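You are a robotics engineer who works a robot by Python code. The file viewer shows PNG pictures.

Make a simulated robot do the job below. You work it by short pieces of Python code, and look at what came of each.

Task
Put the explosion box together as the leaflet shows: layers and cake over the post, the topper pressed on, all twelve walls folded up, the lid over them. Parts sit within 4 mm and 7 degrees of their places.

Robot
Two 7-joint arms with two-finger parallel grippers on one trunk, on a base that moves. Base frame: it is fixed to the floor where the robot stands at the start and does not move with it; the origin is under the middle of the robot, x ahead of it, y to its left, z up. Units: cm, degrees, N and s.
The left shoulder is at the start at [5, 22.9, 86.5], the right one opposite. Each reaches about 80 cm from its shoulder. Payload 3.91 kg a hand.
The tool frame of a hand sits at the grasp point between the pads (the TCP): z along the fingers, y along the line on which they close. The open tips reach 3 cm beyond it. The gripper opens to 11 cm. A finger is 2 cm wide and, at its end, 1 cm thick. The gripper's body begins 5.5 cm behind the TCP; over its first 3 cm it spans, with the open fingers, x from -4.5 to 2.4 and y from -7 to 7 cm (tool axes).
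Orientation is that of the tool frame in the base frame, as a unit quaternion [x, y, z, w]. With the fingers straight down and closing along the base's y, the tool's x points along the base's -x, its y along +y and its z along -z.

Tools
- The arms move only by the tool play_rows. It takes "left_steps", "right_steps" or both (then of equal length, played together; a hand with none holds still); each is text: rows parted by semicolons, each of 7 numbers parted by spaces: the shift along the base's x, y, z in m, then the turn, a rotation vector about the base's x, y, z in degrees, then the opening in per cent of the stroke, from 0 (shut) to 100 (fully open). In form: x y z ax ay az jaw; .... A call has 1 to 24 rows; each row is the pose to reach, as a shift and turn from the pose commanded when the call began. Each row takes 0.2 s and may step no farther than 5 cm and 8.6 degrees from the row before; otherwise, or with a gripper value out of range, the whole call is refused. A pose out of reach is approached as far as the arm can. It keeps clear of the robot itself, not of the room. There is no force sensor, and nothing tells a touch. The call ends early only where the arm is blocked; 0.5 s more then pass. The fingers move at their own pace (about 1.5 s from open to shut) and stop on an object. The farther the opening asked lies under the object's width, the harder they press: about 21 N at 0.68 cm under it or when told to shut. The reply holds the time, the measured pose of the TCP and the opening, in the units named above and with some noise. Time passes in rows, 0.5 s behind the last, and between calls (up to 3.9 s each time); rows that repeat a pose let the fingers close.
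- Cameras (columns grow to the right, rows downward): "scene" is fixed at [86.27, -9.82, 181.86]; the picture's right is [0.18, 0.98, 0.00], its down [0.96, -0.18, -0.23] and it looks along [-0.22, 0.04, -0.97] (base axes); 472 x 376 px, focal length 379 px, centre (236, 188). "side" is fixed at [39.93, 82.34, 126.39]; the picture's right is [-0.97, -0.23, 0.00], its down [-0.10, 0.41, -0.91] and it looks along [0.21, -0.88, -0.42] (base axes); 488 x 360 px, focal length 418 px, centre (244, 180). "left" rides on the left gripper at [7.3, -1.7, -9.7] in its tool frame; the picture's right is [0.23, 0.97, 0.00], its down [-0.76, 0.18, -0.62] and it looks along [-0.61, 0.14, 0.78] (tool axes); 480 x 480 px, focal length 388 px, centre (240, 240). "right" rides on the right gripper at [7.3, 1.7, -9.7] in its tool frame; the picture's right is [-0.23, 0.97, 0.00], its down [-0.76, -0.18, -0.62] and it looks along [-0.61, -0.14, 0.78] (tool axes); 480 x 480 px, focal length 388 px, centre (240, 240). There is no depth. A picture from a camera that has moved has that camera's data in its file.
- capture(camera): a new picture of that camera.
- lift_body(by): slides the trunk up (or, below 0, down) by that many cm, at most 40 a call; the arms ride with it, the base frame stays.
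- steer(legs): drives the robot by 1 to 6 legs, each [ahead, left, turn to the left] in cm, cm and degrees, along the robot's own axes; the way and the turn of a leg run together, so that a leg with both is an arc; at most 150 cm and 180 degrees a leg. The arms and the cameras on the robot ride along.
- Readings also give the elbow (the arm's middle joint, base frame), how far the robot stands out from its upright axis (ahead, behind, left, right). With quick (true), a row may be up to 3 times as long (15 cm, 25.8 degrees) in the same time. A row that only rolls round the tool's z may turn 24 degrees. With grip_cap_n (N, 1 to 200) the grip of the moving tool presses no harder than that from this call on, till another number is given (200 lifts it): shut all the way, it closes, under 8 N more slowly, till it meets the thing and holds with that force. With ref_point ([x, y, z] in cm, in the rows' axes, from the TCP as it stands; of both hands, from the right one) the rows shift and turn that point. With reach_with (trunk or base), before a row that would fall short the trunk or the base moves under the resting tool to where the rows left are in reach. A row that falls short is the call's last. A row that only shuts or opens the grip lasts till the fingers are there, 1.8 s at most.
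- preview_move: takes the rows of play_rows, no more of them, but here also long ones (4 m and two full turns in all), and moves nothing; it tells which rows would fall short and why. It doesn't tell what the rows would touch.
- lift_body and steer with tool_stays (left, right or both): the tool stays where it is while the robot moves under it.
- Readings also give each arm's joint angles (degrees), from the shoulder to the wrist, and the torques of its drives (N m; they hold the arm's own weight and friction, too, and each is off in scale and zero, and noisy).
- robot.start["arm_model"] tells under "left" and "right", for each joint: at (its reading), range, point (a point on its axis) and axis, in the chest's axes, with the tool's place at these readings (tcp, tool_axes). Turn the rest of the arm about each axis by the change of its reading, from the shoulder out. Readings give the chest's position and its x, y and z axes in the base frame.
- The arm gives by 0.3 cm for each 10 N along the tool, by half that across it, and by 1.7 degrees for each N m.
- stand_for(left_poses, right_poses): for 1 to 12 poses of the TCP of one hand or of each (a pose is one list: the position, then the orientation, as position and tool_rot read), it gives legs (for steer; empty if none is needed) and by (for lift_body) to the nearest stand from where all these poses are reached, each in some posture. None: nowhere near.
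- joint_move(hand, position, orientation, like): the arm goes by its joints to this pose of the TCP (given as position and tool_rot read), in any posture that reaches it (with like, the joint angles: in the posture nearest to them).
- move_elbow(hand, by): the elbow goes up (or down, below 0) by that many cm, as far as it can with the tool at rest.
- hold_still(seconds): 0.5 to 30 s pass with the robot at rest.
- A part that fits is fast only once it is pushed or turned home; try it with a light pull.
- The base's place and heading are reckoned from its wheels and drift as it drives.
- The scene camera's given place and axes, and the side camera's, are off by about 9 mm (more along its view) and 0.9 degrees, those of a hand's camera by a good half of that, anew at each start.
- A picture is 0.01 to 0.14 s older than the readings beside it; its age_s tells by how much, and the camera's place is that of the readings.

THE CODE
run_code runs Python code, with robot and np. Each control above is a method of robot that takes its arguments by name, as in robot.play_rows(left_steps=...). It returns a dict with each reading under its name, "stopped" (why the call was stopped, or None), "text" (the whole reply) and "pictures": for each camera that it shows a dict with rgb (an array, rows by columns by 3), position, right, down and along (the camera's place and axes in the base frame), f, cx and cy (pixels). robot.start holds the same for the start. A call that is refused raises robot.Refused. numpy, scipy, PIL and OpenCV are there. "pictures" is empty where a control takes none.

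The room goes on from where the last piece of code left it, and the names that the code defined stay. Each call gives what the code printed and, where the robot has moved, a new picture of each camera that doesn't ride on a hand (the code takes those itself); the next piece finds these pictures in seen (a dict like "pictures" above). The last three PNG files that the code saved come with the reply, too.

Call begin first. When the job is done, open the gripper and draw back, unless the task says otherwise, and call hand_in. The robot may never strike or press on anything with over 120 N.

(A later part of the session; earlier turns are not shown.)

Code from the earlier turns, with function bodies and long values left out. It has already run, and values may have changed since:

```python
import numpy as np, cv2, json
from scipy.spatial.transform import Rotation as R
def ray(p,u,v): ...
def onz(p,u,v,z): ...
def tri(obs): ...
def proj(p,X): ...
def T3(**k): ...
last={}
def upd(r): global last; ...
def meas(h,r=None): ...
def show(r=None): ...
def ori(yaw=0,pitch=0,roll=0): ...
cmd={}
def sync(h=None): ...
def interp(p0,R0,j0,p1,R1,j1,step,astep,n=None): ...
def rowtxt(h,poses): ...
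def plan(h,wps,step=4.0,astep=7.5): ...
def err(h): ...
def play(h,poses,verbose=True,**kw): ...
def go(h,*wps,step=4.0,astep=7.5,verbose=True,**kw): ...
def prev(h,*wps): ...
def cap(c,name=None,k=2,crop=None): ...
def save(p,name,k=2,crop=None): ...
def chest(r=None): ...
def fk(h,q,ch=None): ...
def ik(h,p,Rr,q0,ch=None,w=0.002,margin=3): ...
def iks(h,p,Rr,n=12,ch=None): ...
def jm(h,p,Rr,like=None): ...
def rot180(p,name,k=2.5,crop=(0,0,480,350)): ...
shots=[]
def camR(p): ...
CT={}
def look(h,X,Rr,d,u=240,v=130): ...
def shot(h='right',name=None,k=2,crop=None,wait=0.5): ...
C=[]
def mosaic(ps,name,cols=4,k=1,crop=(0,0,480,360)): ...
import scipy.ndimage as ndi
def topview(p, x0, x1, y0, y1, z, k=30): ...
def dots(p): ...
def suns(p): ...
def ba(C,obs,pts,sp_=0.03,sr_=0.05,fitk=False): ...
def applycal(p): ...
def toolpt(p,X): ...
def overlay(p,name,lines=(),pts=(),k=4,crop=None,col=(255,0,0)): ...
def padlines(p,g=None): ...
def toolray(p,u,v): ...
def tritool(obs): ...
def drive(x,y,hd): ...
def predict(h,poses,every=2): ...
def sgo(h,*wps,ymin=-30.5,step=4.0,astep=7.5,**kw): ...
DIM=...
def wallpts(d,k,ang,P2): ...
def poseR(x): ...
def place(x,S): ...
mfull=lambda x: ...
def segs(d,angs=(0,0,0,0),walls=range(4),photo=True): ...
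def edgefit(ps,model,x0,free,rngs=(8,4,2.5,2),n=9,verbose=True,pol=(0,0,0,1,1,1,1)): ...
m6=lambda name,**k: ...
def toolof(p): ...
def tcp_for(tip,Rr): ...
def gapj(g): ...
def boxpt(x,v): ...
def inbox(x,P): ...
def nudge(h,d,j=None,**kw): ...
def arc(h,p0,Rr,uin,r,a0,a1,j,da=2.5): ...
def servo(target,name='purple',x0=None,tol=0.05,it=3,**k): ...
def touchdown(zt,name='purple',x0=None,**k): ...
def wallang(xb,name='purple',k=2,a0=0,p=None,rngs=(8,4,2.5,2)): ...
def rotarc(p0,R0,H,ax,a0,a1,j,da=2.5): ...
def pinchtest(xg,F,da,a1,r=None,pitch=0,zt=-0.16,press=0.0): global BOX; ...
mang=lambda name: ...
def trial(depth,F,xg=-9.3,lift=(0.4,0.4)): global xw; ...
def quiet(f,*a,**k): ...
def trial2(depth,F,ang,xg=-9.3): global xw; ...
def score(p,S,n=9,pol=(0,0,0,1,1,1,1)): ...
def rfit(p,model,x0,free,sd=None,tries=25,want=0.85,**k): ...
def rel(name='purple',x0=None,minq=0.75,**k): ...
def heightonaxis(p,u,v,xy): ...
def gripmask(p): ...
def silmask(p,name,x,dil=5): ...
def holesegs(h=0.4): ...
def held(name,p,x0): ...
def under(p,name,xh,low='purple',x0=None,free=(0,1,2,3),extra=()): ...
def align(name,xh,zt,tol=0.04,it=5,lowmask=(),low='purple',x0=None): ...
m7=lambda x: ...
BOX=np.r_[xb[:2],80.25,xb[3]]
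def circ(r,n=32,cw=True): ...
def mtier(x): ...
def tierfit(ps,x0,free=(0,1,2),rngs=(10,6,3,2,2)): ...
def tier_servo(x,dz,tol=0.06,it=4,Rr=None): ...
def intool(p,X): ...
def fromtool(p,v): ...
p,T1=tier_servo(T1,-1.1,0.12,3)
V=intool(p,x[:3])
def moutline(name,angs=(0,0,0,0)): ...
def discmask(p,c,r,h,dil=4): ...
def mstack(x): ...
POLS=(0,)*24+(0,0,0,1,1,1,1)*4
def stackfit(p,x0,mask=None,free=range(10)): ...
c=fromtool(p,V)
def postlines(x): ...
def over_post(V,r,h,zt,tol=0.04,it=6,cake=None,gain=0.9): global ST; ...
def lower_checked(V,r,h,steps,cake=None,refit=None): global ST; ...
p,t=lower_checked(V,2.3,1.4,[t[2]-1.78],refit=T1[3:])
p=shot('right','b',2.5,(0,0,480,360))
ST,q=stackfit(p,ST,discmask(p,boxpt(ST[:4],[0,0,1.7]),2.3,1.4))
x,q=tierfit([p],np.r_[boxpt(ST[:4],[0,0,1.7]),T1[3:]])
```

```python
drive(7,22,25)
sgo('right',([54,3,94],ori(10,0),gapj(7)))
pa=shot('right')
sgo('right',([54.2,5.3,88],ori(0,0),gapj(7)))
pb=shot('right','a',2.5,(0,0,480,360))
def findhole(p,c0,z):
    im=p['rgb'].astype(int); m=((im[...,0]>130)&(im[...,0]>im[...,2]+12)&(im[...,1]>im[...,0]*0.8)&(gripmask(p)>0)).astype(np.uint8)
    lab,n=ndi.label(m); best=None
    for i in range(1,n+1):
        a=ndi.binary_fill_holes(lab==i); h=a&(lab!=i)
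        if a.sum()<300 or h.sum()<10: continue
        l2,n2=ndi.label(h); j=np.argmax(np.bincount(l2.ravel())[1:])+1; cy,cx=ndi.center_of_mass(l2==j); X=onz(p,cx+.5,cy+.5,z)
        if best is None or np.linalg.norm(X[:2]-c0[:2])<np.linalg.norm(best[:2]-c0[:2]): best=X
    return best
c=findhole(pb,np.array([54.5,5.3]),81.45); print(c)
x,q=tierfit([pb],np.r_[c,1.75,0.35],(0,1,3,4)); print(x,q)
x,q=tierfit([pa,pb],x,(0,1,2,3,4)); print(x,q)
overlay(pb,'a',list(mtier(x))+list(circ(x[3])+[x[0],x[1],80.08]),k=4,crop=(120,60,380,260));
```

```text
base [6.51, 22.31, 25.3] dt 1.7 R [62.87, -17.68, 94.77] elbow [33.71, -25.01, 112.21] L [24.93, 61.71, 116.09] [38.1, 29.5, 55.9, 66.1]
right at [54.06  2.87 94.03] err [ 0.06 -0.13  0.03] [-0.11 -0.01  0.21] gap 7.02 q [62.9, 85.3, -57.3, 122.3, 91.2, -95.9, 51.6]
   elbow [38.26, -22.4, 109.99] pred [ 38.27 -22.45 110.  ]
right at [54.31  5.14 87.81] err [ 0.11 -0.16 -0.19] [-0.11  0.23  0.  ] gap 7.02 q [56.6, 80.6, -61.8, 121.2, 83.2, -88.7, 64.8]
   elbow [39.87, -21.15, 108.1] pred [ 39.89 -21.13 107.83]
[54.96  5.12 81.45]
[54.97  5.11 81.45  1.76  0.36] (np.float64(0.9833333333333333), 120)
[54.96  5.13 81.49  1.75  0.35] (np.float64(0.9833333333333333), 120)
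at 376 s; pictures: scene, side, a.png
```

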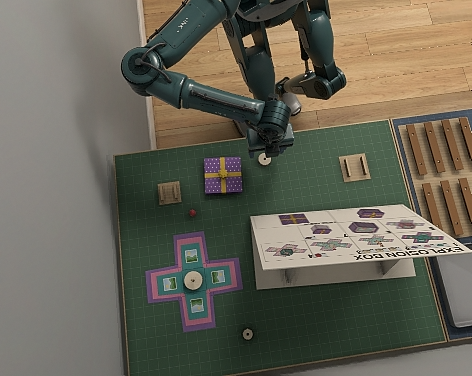

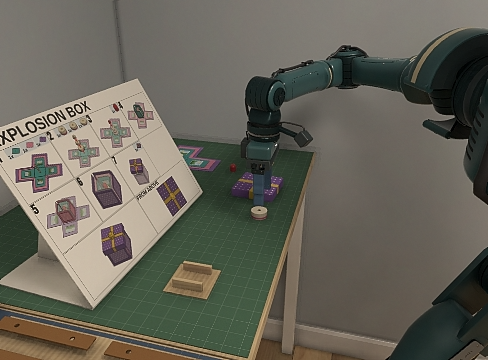

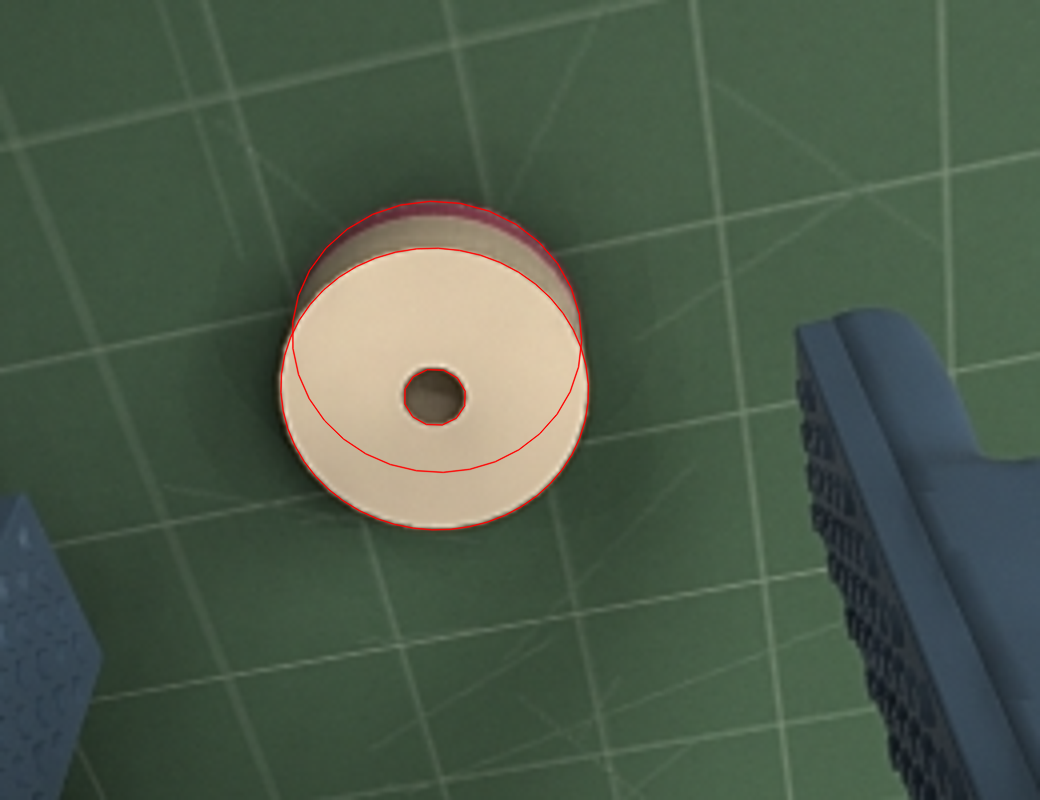

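```python
T2=x.copy()
go('right',(tcp_for(T2[:3]+[0,0,2],ori(0,0)),ori(0,0),gapj(5.2)),step=1.5)
p,T2=tier_servo(T2,1.0,0.15,3); p,T2=tier_servo(T2,-1.1,0.12,3)
nudge('right',[0,0,0],j=0,grip_cap_n=12); upd(robot.hold_still(seconds=0.5)); print(last['right_finger_gap']); assert 3.2<last['right_finger_gap']<3.6
p=shot('right'); x,q=tierfit([p],T2); V=intool(p,x[:3]); print(x,q,V)
go('right',(cmd['right'][0]+[0,0,3],None),(cmd['right'][0]+[0,0,12],None),step=2)
sgo('right',([64,-17,95],None),step=3)
drive(22.5,22,25)
sgo('right',([ST[0],ST[1],90.5],ori(0,0)),step=3)
p=shot('right'); x,q=tierfit([p],np.r_[fromtool(p,V),T2[3:]]); print(V,intool(p,x[:3]),q)
CK=[(2.3,1.7)]
p,d=over_post(V,1.75,1.4,5.05+1.4+0.3,cake=CK); overlay(p,'a',list(mstack(ST))+postlines(ST),k=2.5,crop=(0,0,480,360));
```

```text
right at [55.04  5.13 86.35] err [ 0.08  0.   -0.14] [-0.11  0.23  0.11] gap 5.19 q [55.1, 79.8, -62.7, 119.3, 81.6, -86.8, 63.6]
  tier [55.    5.06 81.62] d [-0.11 -0.01 -1.02] q 0.97
  tier [54.96  5.16 81.33] d [-0.02 -0.02 -0.1 ] q 0.97
  tier [54.97  5.16 81.34] d [-0.02 -0.02 -2.2 ] q 0.97
  tier [55.03  5.09 81.49] d [-0.    0.11 -0.01] q 1.00
3.16
Traceback (most recent call last):
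  File "code67", line 5, in <module>
    nudge('right',[0,0,0],j=0,grip_cap_n=12); upd(robot.hold_still(seconds=0.5)); print(last['right_finger_gap']); assert 3.2<last['right_finger_gap']<3.6
                                                                                                                          ^^^^^^^^^^^^^^^^^^^^^^^^^^^^^^^^
AssertionError
at 382 s; pictures: scene, side
```

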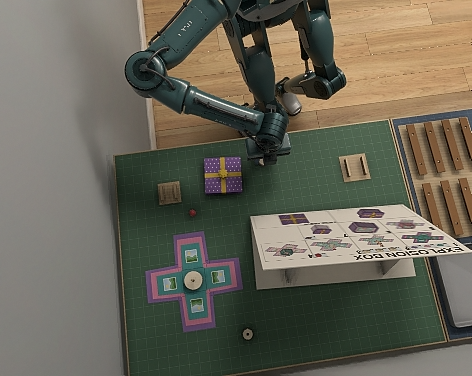

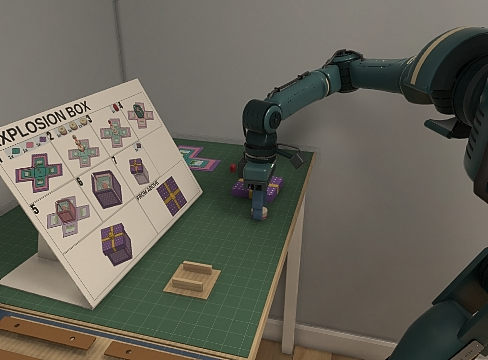

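```python
p=shot('right'); x,q=tierfit([p],T2); V=intool(p,x[:3]); print(x,q,V,last['right_finger_gap'])
overlay(p,'a',list(mtier(x)),k=4,crop=(110,100,350,300));
```

```text
[55.02  4.99 81.49  1.75  0.35] (np.float64(1.0), 71) [ 0.01  0.01 -1.09] 3.16
at 382 s; pictures: scene, side, a.png
```

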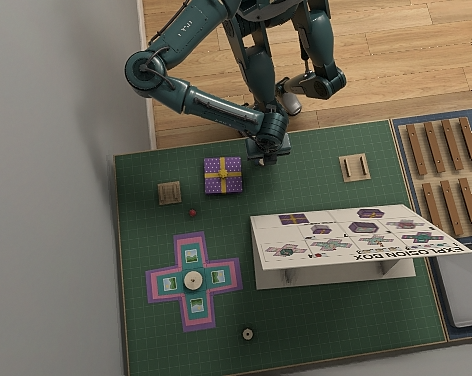

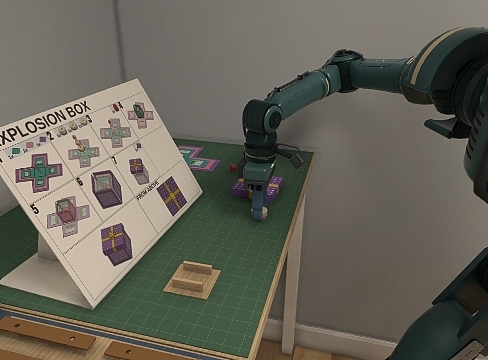

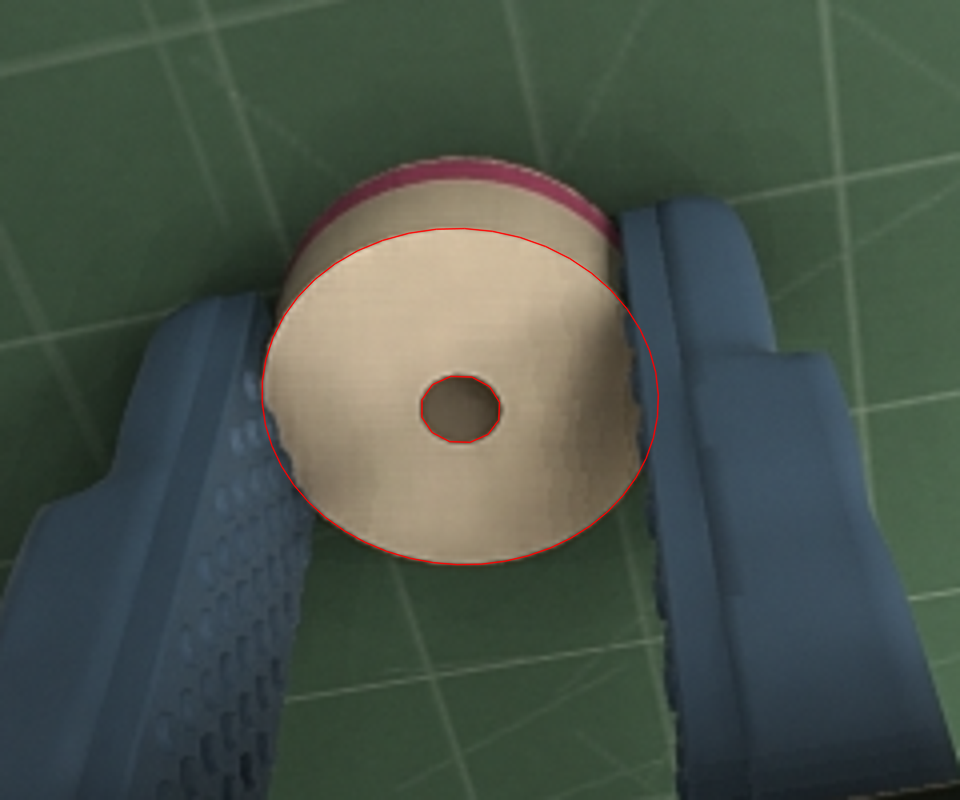

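```python
go('right',(cmd['right'][0]+[0,0,3],None),(cmd['right'][0]+[0,0,12],None),step=2)
sgo('right',([64,-17,95],None),step=3)
drive(22.5,22,25)
sgo('right',([ST[0],ST[1],90.5],ori(0,0)),step=3)
p=shot('right'); x,q=tierfit([p],np.r_[fromtool(p,V),T2[3:]]); print(V,intool(p,x[:3]),q)
CK=[(2.3,1.7)]
p,d=over_post(V,1.75,1.4,5.05+1.4+0.3,cake=CK); overlay(p,'a',list(mstack(ST))+postlines(ST),k=2.5,crop=(0,0,480,360));
```

```text
right at [54.71  4.95 95.31] err [-0.12 -0.15  0.03] [-0.23  0.23  0.11] gap 3.16 q [65.7, 80.3, -56.9, 120.5, 91.4, -100.1, 64.4]
right at [ 64.06 -17.    95.07] err [0.06 0.   0.07] [-0.11  0.23  0.11] gap 3.16 q [59.8, 93.2, -56.1, 84.9, 91.3, -94.1, 17.5]
   elbow [34.93, -24.13, 111.97] pred [ 34.91 -24.32 111.89]
base [23.03, 22.39, 25.5] dt 1.7 R [80.0, -16.62, 95.08] elbow [51.19, -24.08, 112.35] L [40.79, 62.03, 116.04] [39.6, 29.5, 55.9, 66.0]
right at [ 84.53 -18.77  90.46] err [-0.03  0.14 -0.04] [ 0.11 -0.11  0.23] gap 3.16 q [58.1, 84.5, -56.9, 69.3, 86.8, -90.1, 9.2]
   elbow [54.82, -21.7, 109.34] pred [ 54.63 -21.7  109.38]
[ 0.01  0.01 -1.09] [ 0.95  0.33 -2.34] (np.float64(0.4461538461538462), 65)
  d [ 0.06 -0.07 -1.61] q 0.93 box [ 84.76 -18.93  80.13  -0.45]
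  d [ 0.07  0.   -0.09] q 0.92 box [ 84.56 -18.88  80.06  -0.57]
  d [-0.04  0.06  0.03] q 0.95 box [ 84.59 -19.06  80.22  -0.48]
  d [-0.04  0.05  0.03] q 0.92 box [ 84.6  -19.06  80.23  -0.48]
  d [ 0.05 -0.04 -0.07] q 0.94 box [ 84.7  -19.    80.25  -0.5 ]
  d [-0.05 -0.04  0.04] q 0.92 box [ 84.7  -18.81  80.22  -0.54]
at 396 s; pictures: scene, side, a.png
```

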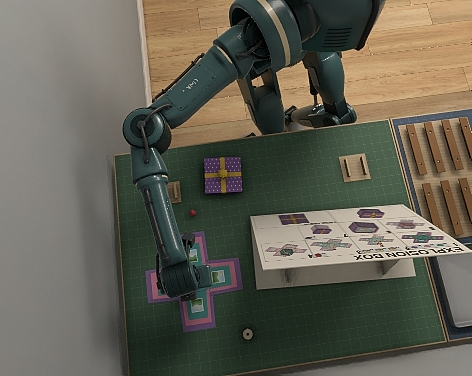

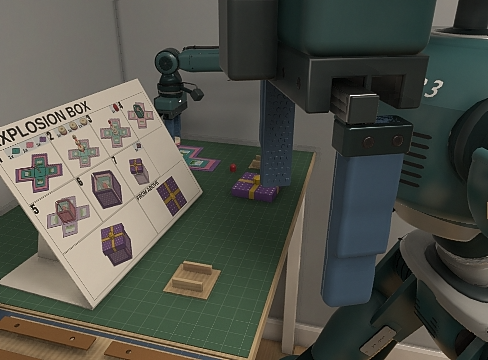

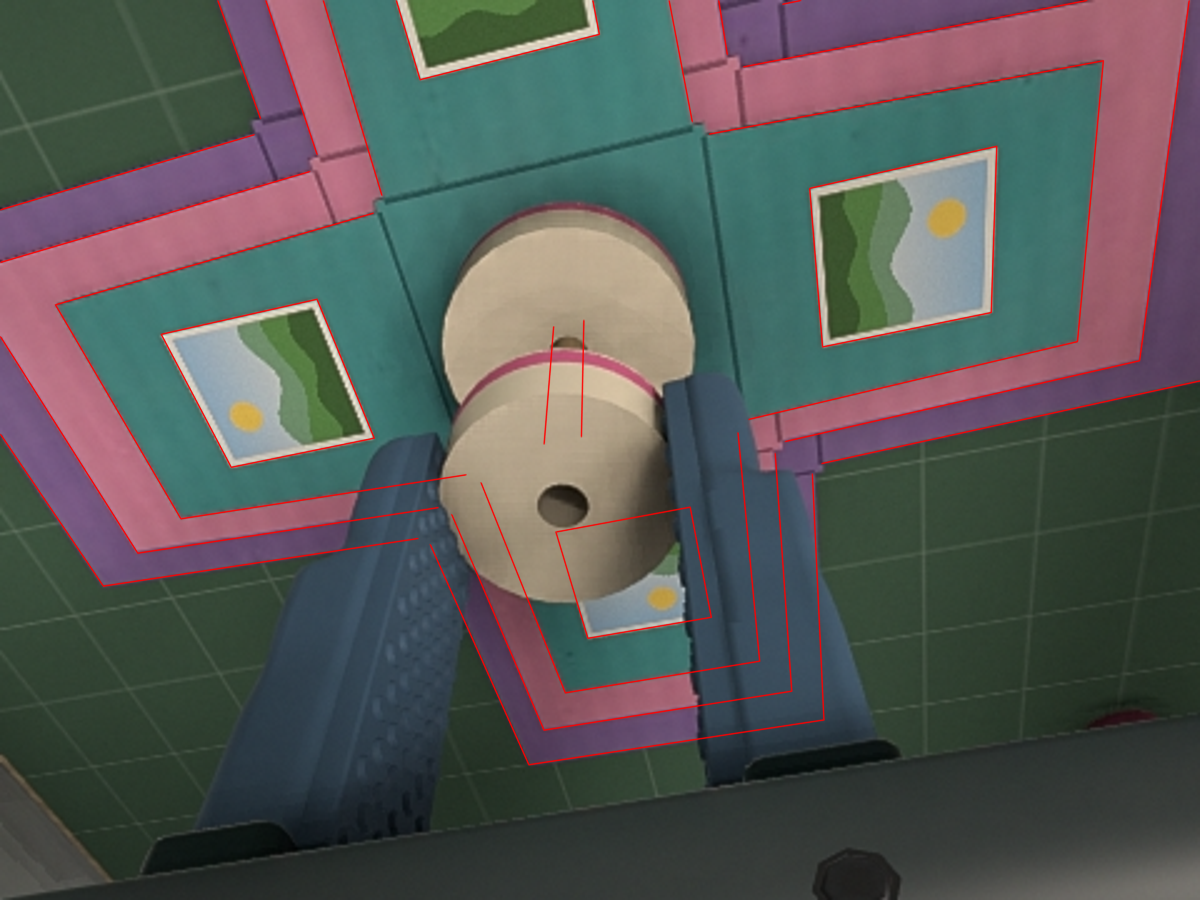

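```python
p,t=lower_checked(V,1.75,1.4,[0.4,0.3,0.3],cake=CK); save(p,'a',2,(0,0,480,360))
assert t[2]<5.95
p,t=lower_checked(V,1.75,1.4,[1.0,1.0],cake=CK); p,t=lower_checked(V,1.75,1.4,[t[2]-3.15],cake=CK); save(p,'b',2,(0,0,480,360))
```

```text
top in box [0.04 0.   6.37] cmd z 88.39 q 0.93  [7.18, 8.0, 5.9, -0.04] [ 84.72 -18.96]
  top in box [0.05 0.01 6.07] cmd z 88.09 q 0.94  [7.31, 8.22, 5.72, -0.23] [ 84.75 -18.98]
  top in box [0.04 0.02 5.77] cmd z 87.79 q 0.91  [7.23, 8.24, 5.77, -0.11] [ 84.83 -19.  ]
  top in box [ 0.06 -0.01  4.78] cmd z 86.79 q 0.90  [7.27, 8.24, 5.76, -0.17] [ 84.54 -19.01]
  top in box [ 0.04 -0.04  3.78] cmd z 85.79 q 0.91  [7.23, 8.75, 5.55, -0.13] [ 84.79 -18.92]
  top in box [0.02 0.05 3.14] cmd z 85.17 q 0.87  [7.18, 8.37, 5.52, -0.17] [ 84.83 -18.76]
at 404 s; pictures: scene, side, a.png, b.png
```

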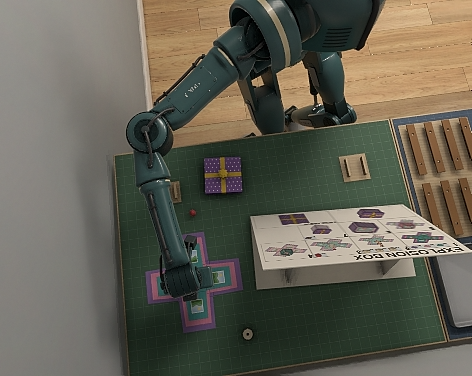

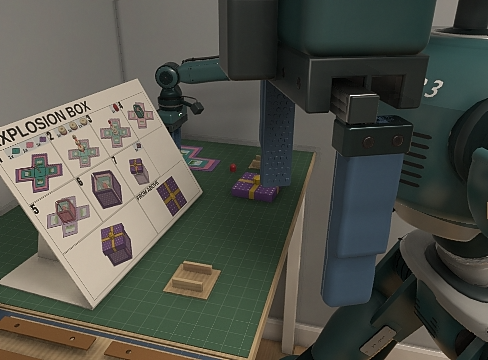

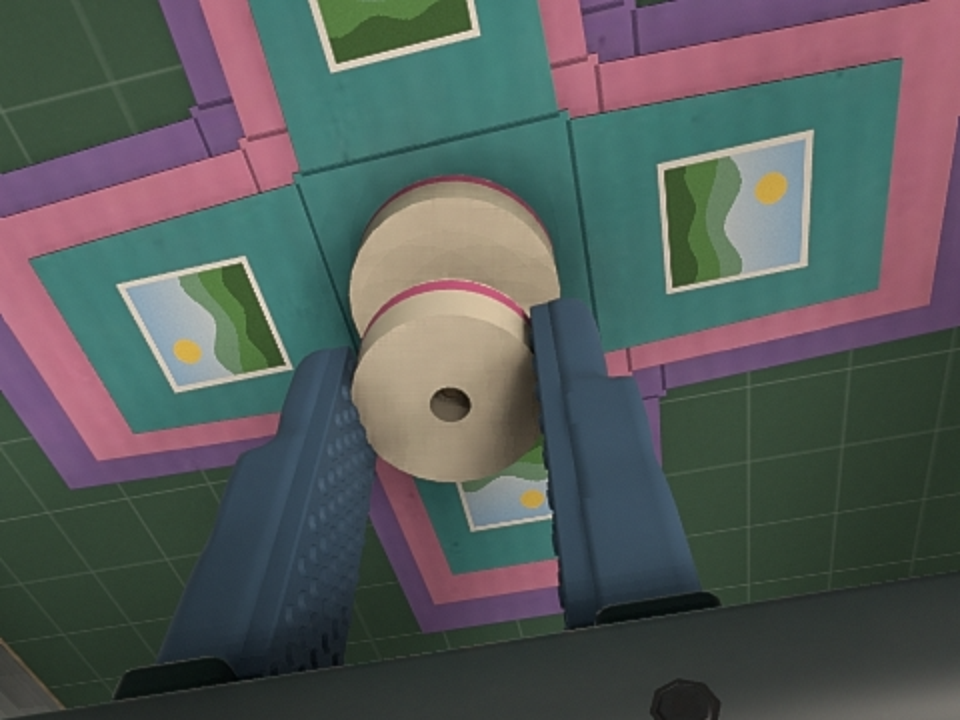

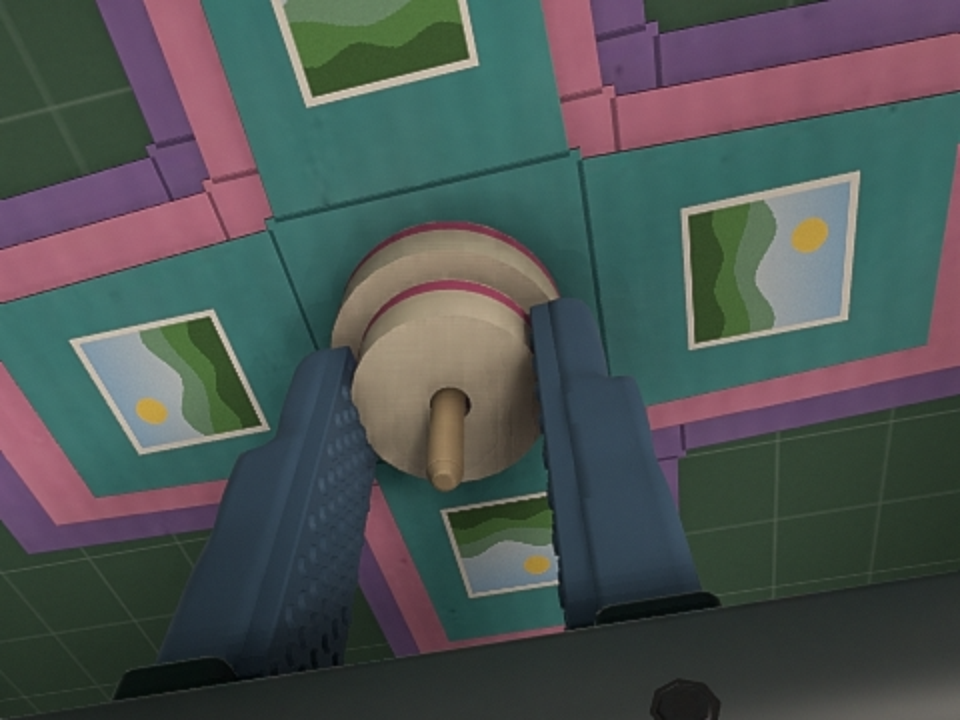

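```python
nudge('right',[0,0,0],j=gapj(5),grip_cap_n=200); nudge('right',[0,0,5]); sgo('right',([78,-19,96],ori(0,0),gapj(7)))
print('leaflet corner',tri([(C[4],750-480,552-360),(C[5],1203-960,577-360),(C[6],337,913-720)]))
drive(29.5,19,30)
sgo('right',([92,-13,95],ori(15,0)))
pa=shot('right','a',2.5,(0,0,480,360)); show()
```

```text
right at [ 78.02 -19.12  96.09] err [ 0.02 -0.12  0.09] [ 0.   -0.11  0.23] gap 7.0 q [56.3, 99.6, -55.0, 87.3, 95.1, -91.8, 14.7]
   elbow [48.4, -25.11, 113.97] pred [ 48.54 -24.82 113.63]
leaflet corner (array([70.05, -2.25, 80.22]), [0.06, 0.08, 0.1])
STOPPED: stopped in leg 1: the robot was blocked (the scanner: something stands in the base's way); the commanded pose is now the measured one
base [24.96, 21.36, 25.4] dt 3.0 R [80.25, -20.27, 96.03] elbow [50.77, -25.88, 113.51] L [42.91, 60.9, 116.14] [37.8, 29.5, 55.9, 67.4]
right at [ 92.04 -13.1   94.9 ] err [ 0.04 -0.1  -0.1 ] [-0.13  0.1  -0.3 ] gap 7.0 q [67.9, 67.8, -47.7, 59.5, 71.4, -104.1, -3.1]
   elbow [63.29, -17.52, 107.28] pred [ 62.85 -17.55 108.21]
time_s 411.3
left_position [42.9, 60.89, 116.15]
left_tool_rot [-0.22, 0.975, -0.001, 0.001]
left_finger_gap 11.0
left_joint angles [135.1, 62.7, -95.3, 112.2, -56.0, 113.3, -124.2]
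left_elbow [18.86, 73.21, 122.34]
right_position [92.05, -13.13, 94.88]
right_tool_rot [-0.128, 0.992, -0.002, 0.002]
right_finger_gap 7.0
right_joint angles [67.8, 68.0, -47.7, 59.7, 71.5, -103.9, -3.0]
right_elbow [63.21, -17.33, 107.38]
trunk travel left (down, up) [-33.0, 17.3]
robot x, y, heading [24.96, 21.36, 25.4]
stands out [50.3, 29.5, 55.9, 65.8]
chest position [25.2, 21.33, 110.99]
at 411 s; pictures: scene, side, a.png
```

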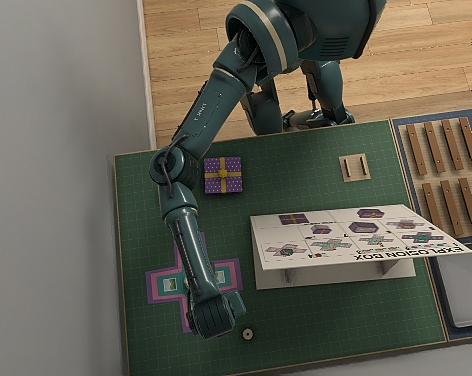

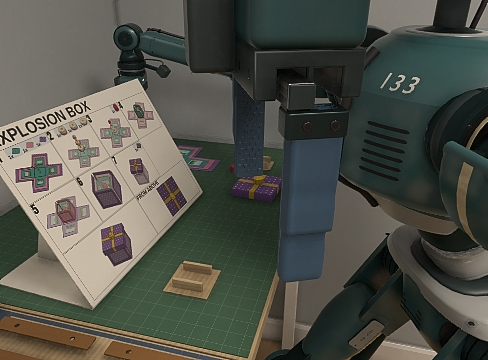

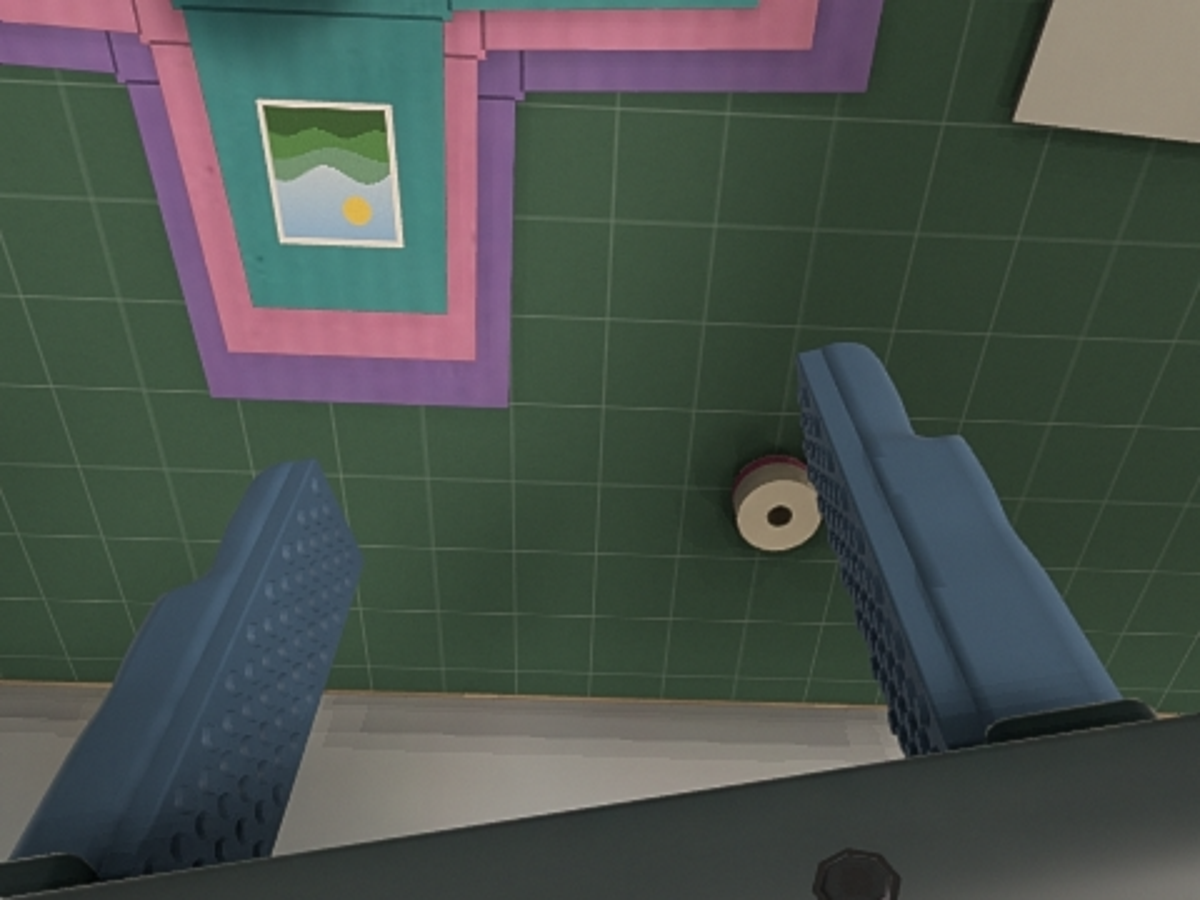

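```python
c=onz(pa,779/2.5,515/2.5,81.45); x,q=tierfit([pa],np.r_[c,1.25,0.35],(0,1,3,4),rngs=(5,3,2)); print(x,q)
LE=np.array([[70.05,-2.25,80.2],[85.0,-3.8,107.3]])
def segdist(a0,a1,b0,b1):
    t=np.linspace(0,1,40)[:,None]; A=a0+(a1-a0)*t; B=b0+(b1-b0)*t; return np.linalg.norm(A[:,None]-B[None],axis=2).min()
R3=ori(25,25)
for dz in (8,0):
    tcp=tcp_for([x[0],x[1],80.7+dz],R3); q_,e=ik('right',tcp,R3,np.array(last['right_joint angles'])); pts=fk('right',q_)[2]
    print(np.round(q_),e,'elbow',pts[3],'wrist',pts[5],'forearm-leaflet %.1f'%segdist(pts[3],pts[5],*LE),'hand %.1f'%segdist(pts[5],tcp,*LE),'cam',tcp+R3.apply(CT['right']))
sgo('right',(tcp_for(x[:3]+R3.apply([0,0,-6]),R3),R3,gapj(5)),step=2.5)
pb=shot('right','a',2.5,(0,0,480,360))
x,q=tierfit([pb],x,(0,1),rngs=(10,5,3,2)); x,q=tierfit([pa,pb],x,(0,1,2,3,4),rngs=(5,3,2)); print(x,q)
overlay(pb,'b',list(mtier(x))+list(circ(x[3])+[x[0],x[1],80.08]),k=5,crop=(140,60,340,240));
```

```text
[99.92 -7.09 81.45  1.21  0.34] (np.float64(1.0), 88)
[ 57.  67. -43.  64.  76. -74.  -9.] 0.0007884568025612085 elbow [ 62.36 -17.38 104.88] wrist [ 91.5  -11.02 108.63] forearm-leaflet 8.5 hand 9.8 cam [ 88.32 -10.64  97.23]
[ 48.  64. -44.  60.  77. -64. -12.] 0.0010085620479847708 elbow [ 62.04 -16.78 102.28] wrist [ 91.5  -11.02 100.63] forearm-leaflet 9.2 hand 11.5 cam [ 88.32 -10.64  89.23]
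right at [96.5  -8.82 89.63] err [ 0.02 -0.12  0.02] [-0.23 -0.02  0.04] gap 4.97 q [52.1, 73.1, -46.3, 70.4, 80.9, -68.4, -7.4]
   elbow [60.31, -19.23, 105.68] pred [ 60.17 -19.77 105.48]
[100.18  -7.11  81.09   1.23   0.36] (np.float64(0.9666666666666667), 120)
at 414 s; pictures: scene, side, a.png, b.png
```

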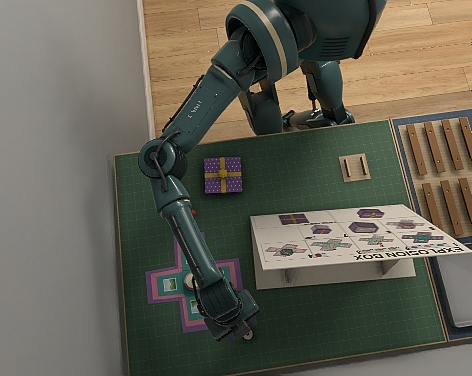

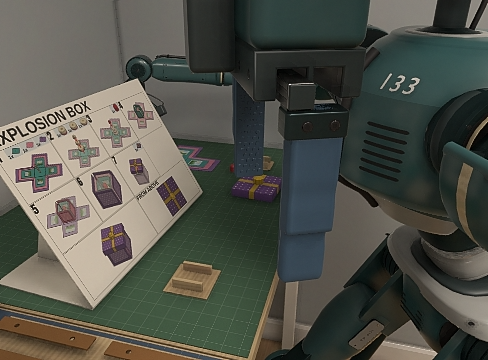

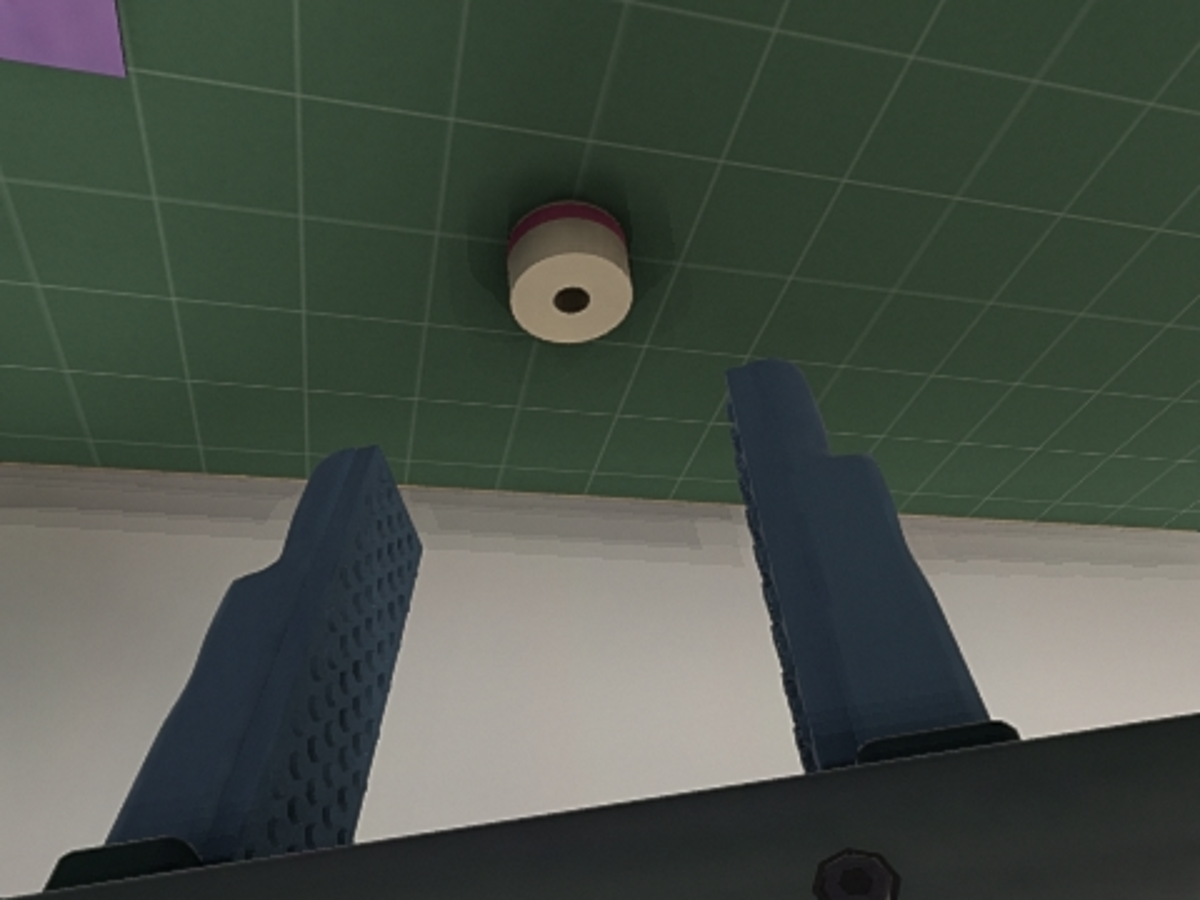

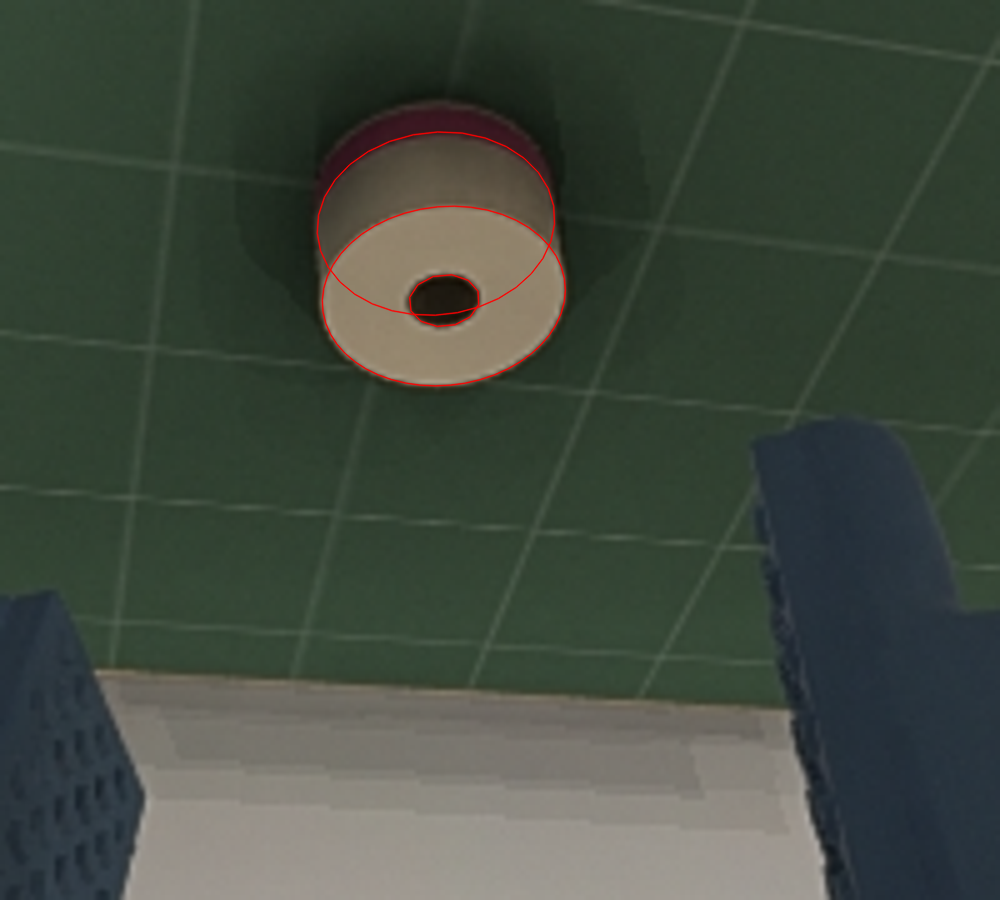

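```python
T3=np.r_[99.9,-7.1,81.48,1.2,0.35]; T3,q=tierfit([pb],T3,(0,1,2),rngs=(6,3,2)); print(T3,q)
fw=R.from_euler('z',25,degrees=True).apply([1,0,0])
goal=lambda T:np.r_[T[:2],80.08+0.72]+fw*0.35
go('right',(tcp_for(goal(T3)+[0,0,2],R3),R3,gapj(4.2)),step=1.5)
for dz in (0.9,0,0):
    p=shot('right'); T3,q=tierfit([p],T3,(0,1),rngs=(6,3,2)); d=goal(T3)+[0,0,dz]-toolof(p)[0]; print(T3,q,d); assert q[0]>0.6
    go('right',(cmd['right'][0]+d,None),step=1,verbose=False)
nudge('right',[0,0,0],j=0,grip_cap_n=10); upd(robot.hold_still(seconds=0.5)); print(last['right_finger_gap'])
p=shot('right','a',2,(0,0,480,360)); assert 1.9<last['right_finger_gap']<2.5
c0=cmd['right'][0].copy(); go('right',(c0+[0,0,2],None),(c0+[-6.9,-2.9,2],None),(c0+[-6.9,-2.9,0.03],None),step=1.2)
nudge('right',[0,0,0],j=gapj(4.2),grip_cap_n=200); nudge('right',[0,0,4])
sgo('right',([92.5,-10.3,88],ori(10,0),gapj(4.2)),step=2)
p=shot('right','b',2.5,(0,0,480,360))
```

```text
[99.79 -7.23 81.49  1.2   0.35] (np.float64(0.975), 120)
right at [98.95 -7.78 85.39] err [-0.   -0.16 -0.13] [-0.27  0.09  0.15] gap 4.21 q [52.7, 65.4, -47.1, 60.5, 77.9, -65.3, -11.4]
[100.    -7.09  81.49   1.2    0.35] (np.float64(0.9583333333333334), 120) [-0.09  0.06 -1.16]
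[99.89 -7.14 81.49  1.2   0.35] (np.float64(0.9916666666666667), 120) [-0.15  0.07 -0.93]
[100.01  -7.13  81.49   1.2    0.35] (np.float64(0.95), 120) [ 0.22 -0.01 -0.14]
2.17
right at [ 92.05 -10.72  83.32] err [ 0.02 -0.32 -0.  ] [-0.2  -0.13  0.03] gap 2.18 q [35.8, 81.4, -46.9, 79.5, 86.9, -53.3, -4.8]
right at [ 92.63 -10.33  88.02] err [ 0.13 -0.03  0.02] [-0.01  0.11  0.21] gap 4.18 q [58.6, 64.5, -46.3, 60.1, 71.3, -96.1, 4.9]
   elbow [63.04, -16.29, 104.32] pred [ 63.14 -16.41 104.9 ]
at 426 s; pictures: scene, side, a.png, b.png
```

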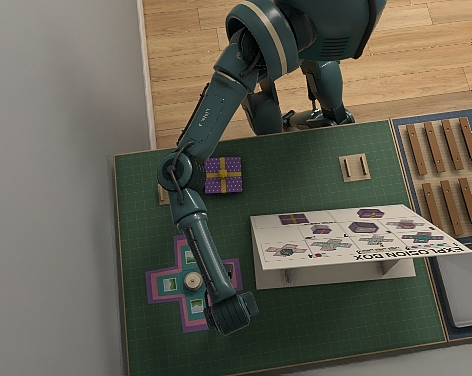

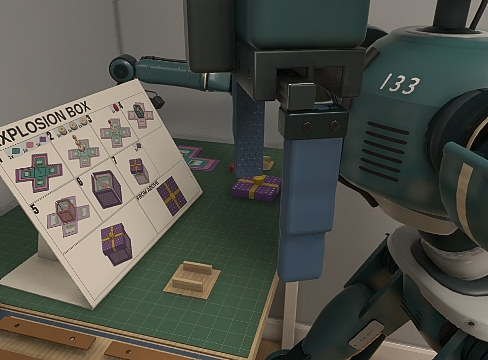

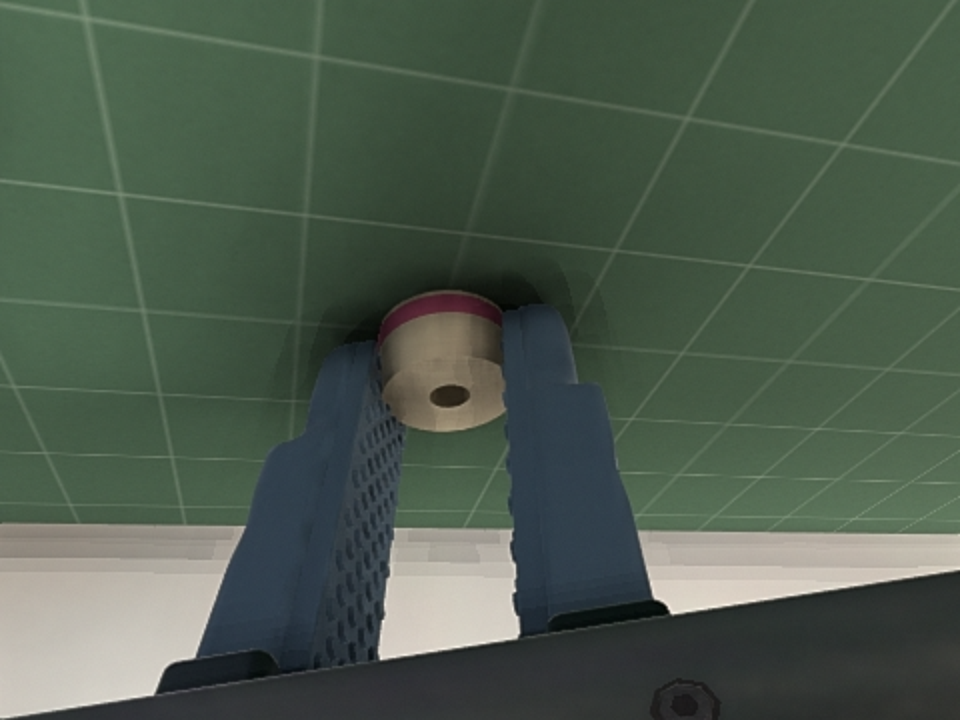

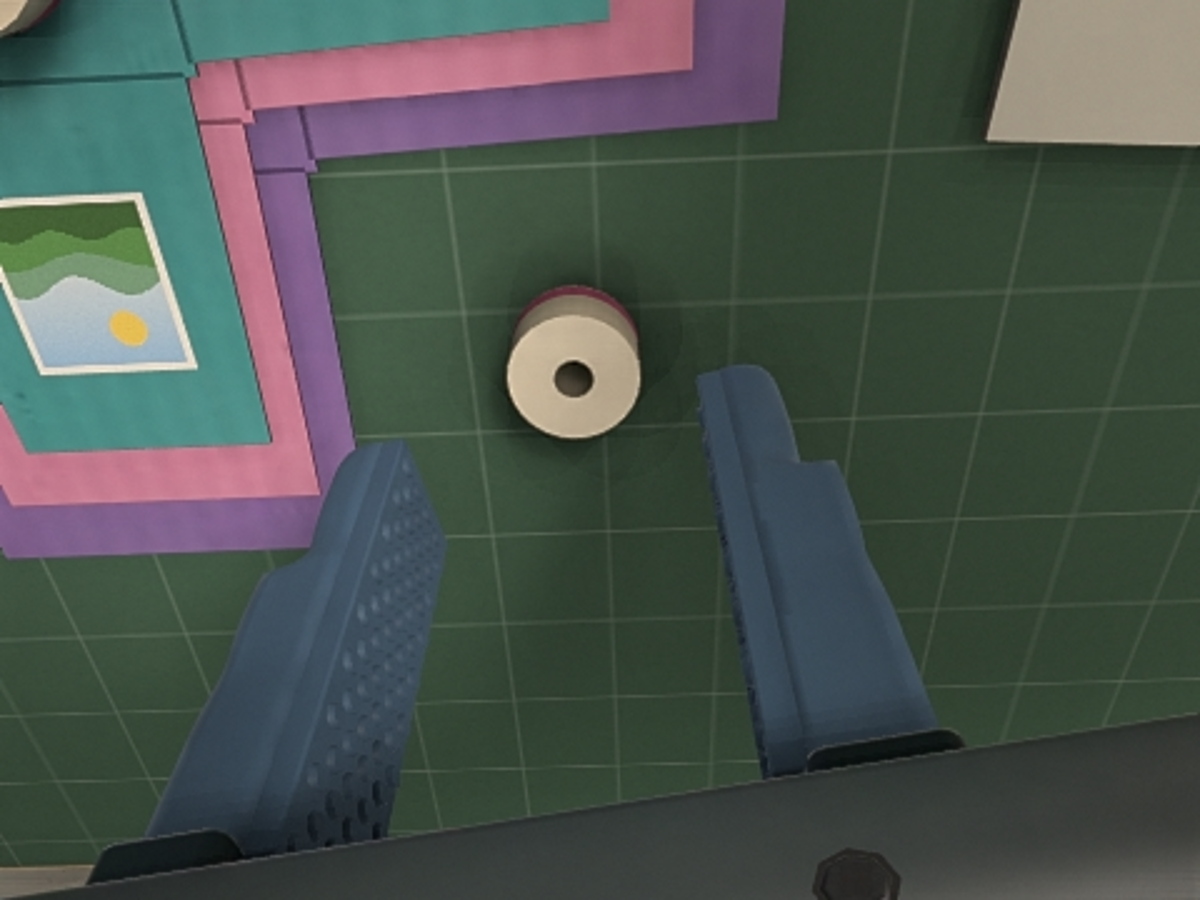

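```python
T3[:3]=onz(p,574/2.5,378/2.5,81.48); T3,q=tierfit([p],T3,(0,1,2),rngs=(6,3,2)); print(T3,q)
sgo('right',(tcp_for(T3[:3]+[0,0,2],ori(10,0)),None),step=1.5)
p,T3=tier_servo(T3,1.0,0.15,3); p,T3=tier_servo(T3,-1.1,0.12,3)
nudge('right',[0,0,0],j=0,grip_cap_n=10); upd(robot.hold_still(seconds=0.5)); print(last['right_finger_gap']); assert 1.9<last['right_finger_gap']<2.5
p=shot('right'); x,q=tierfit([p],T3,rngs=(5,3,2)); V=intool(p,x[:3]); print(x,q,V); overlay(p,'b',list(mtier(x)),k=4,crop=(110,100,350,300))
go('right',(cmd['right'][0]+[0,0,3],None),(cmd['right'][0]+[0,0,8],None),step=2)
sgo('right',([ST[0],ST[1],90.5],ori(0,0)),step=2)
CK=[(2.3,1.7),(1.75,3.1)]
p,d=over_post(V,1.2,1.4,5.05+1.4+0.3,tol=0.055,cake=CK); overlay(p,'a',list(mstack(ST))+postlines(ST),k=2.5,crop=(0,0,480,360));
```

```text
[ 92.97 -10.14  81.57   1.2    0.35] (np.float64(0.9916666666666667), 120)
right at [ 93.   -10.21  86.56] err [ 0.03 -0.07 -0.01] [ 0.01 -0.11  0.1 ] gap 4.18 q [57.9, 63.3, -46.5, 58.2, 70.7, -94.3, 4.1]
   elbow [63.59, -15.57, 104.05] pred [ 63.46 -15.65 103.96]
  tier [ 92.93 -10.15  81.5 ] d [-0.15 -0.04 -1.16] q 0.99
  tier [ 92.98 -10.28  81.53] d [-0.03  0.04 -0.01] q 0.98
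  tier [ 92.98 -10.28  81.53] d [-0.03  0.05 -2.12] q 0.98
  tier [ 92.94 -10.13  81.41] d [0.02 0.02 0.06] q 1.00
2.34
[ 92.94 -10.11  81.43   1.2    0.35] (np.float64(0.8870967741935484), 62) [-0.02  0.02 -1.17]
right at [ 92.76 -10.35  91.2 ] err [-0.02 -0.22 -0.09] [ 0.01 -0.11  0.1 ] gap 2.34 q [63.1, 64.6, -46.7, 60.2, 70.7, -100.1, 4.8]
right at [ 84.76 -18.84  90.44] err [-0.07 -0.08 -0.06] [-0.23  0.    0.11] gap 2.34 q [44.1, 88.2, -45.0, 77.2, 88.6, -88.8, 13.8]
   elbow [55.17, -23.96, 110.39] pred [ 55.24 -24.   110.17]
  d [-0.13 -0.17 -1.82] q 0.93 box [ 84.92 -18.98  80.29  -0.41]
  d [-0.01 -0.02  0.02] q 0.93 box [ 84.9  -19.08  80.3   -0.59]
at 438 s; pictures: scene, side, b.png, a.png
```

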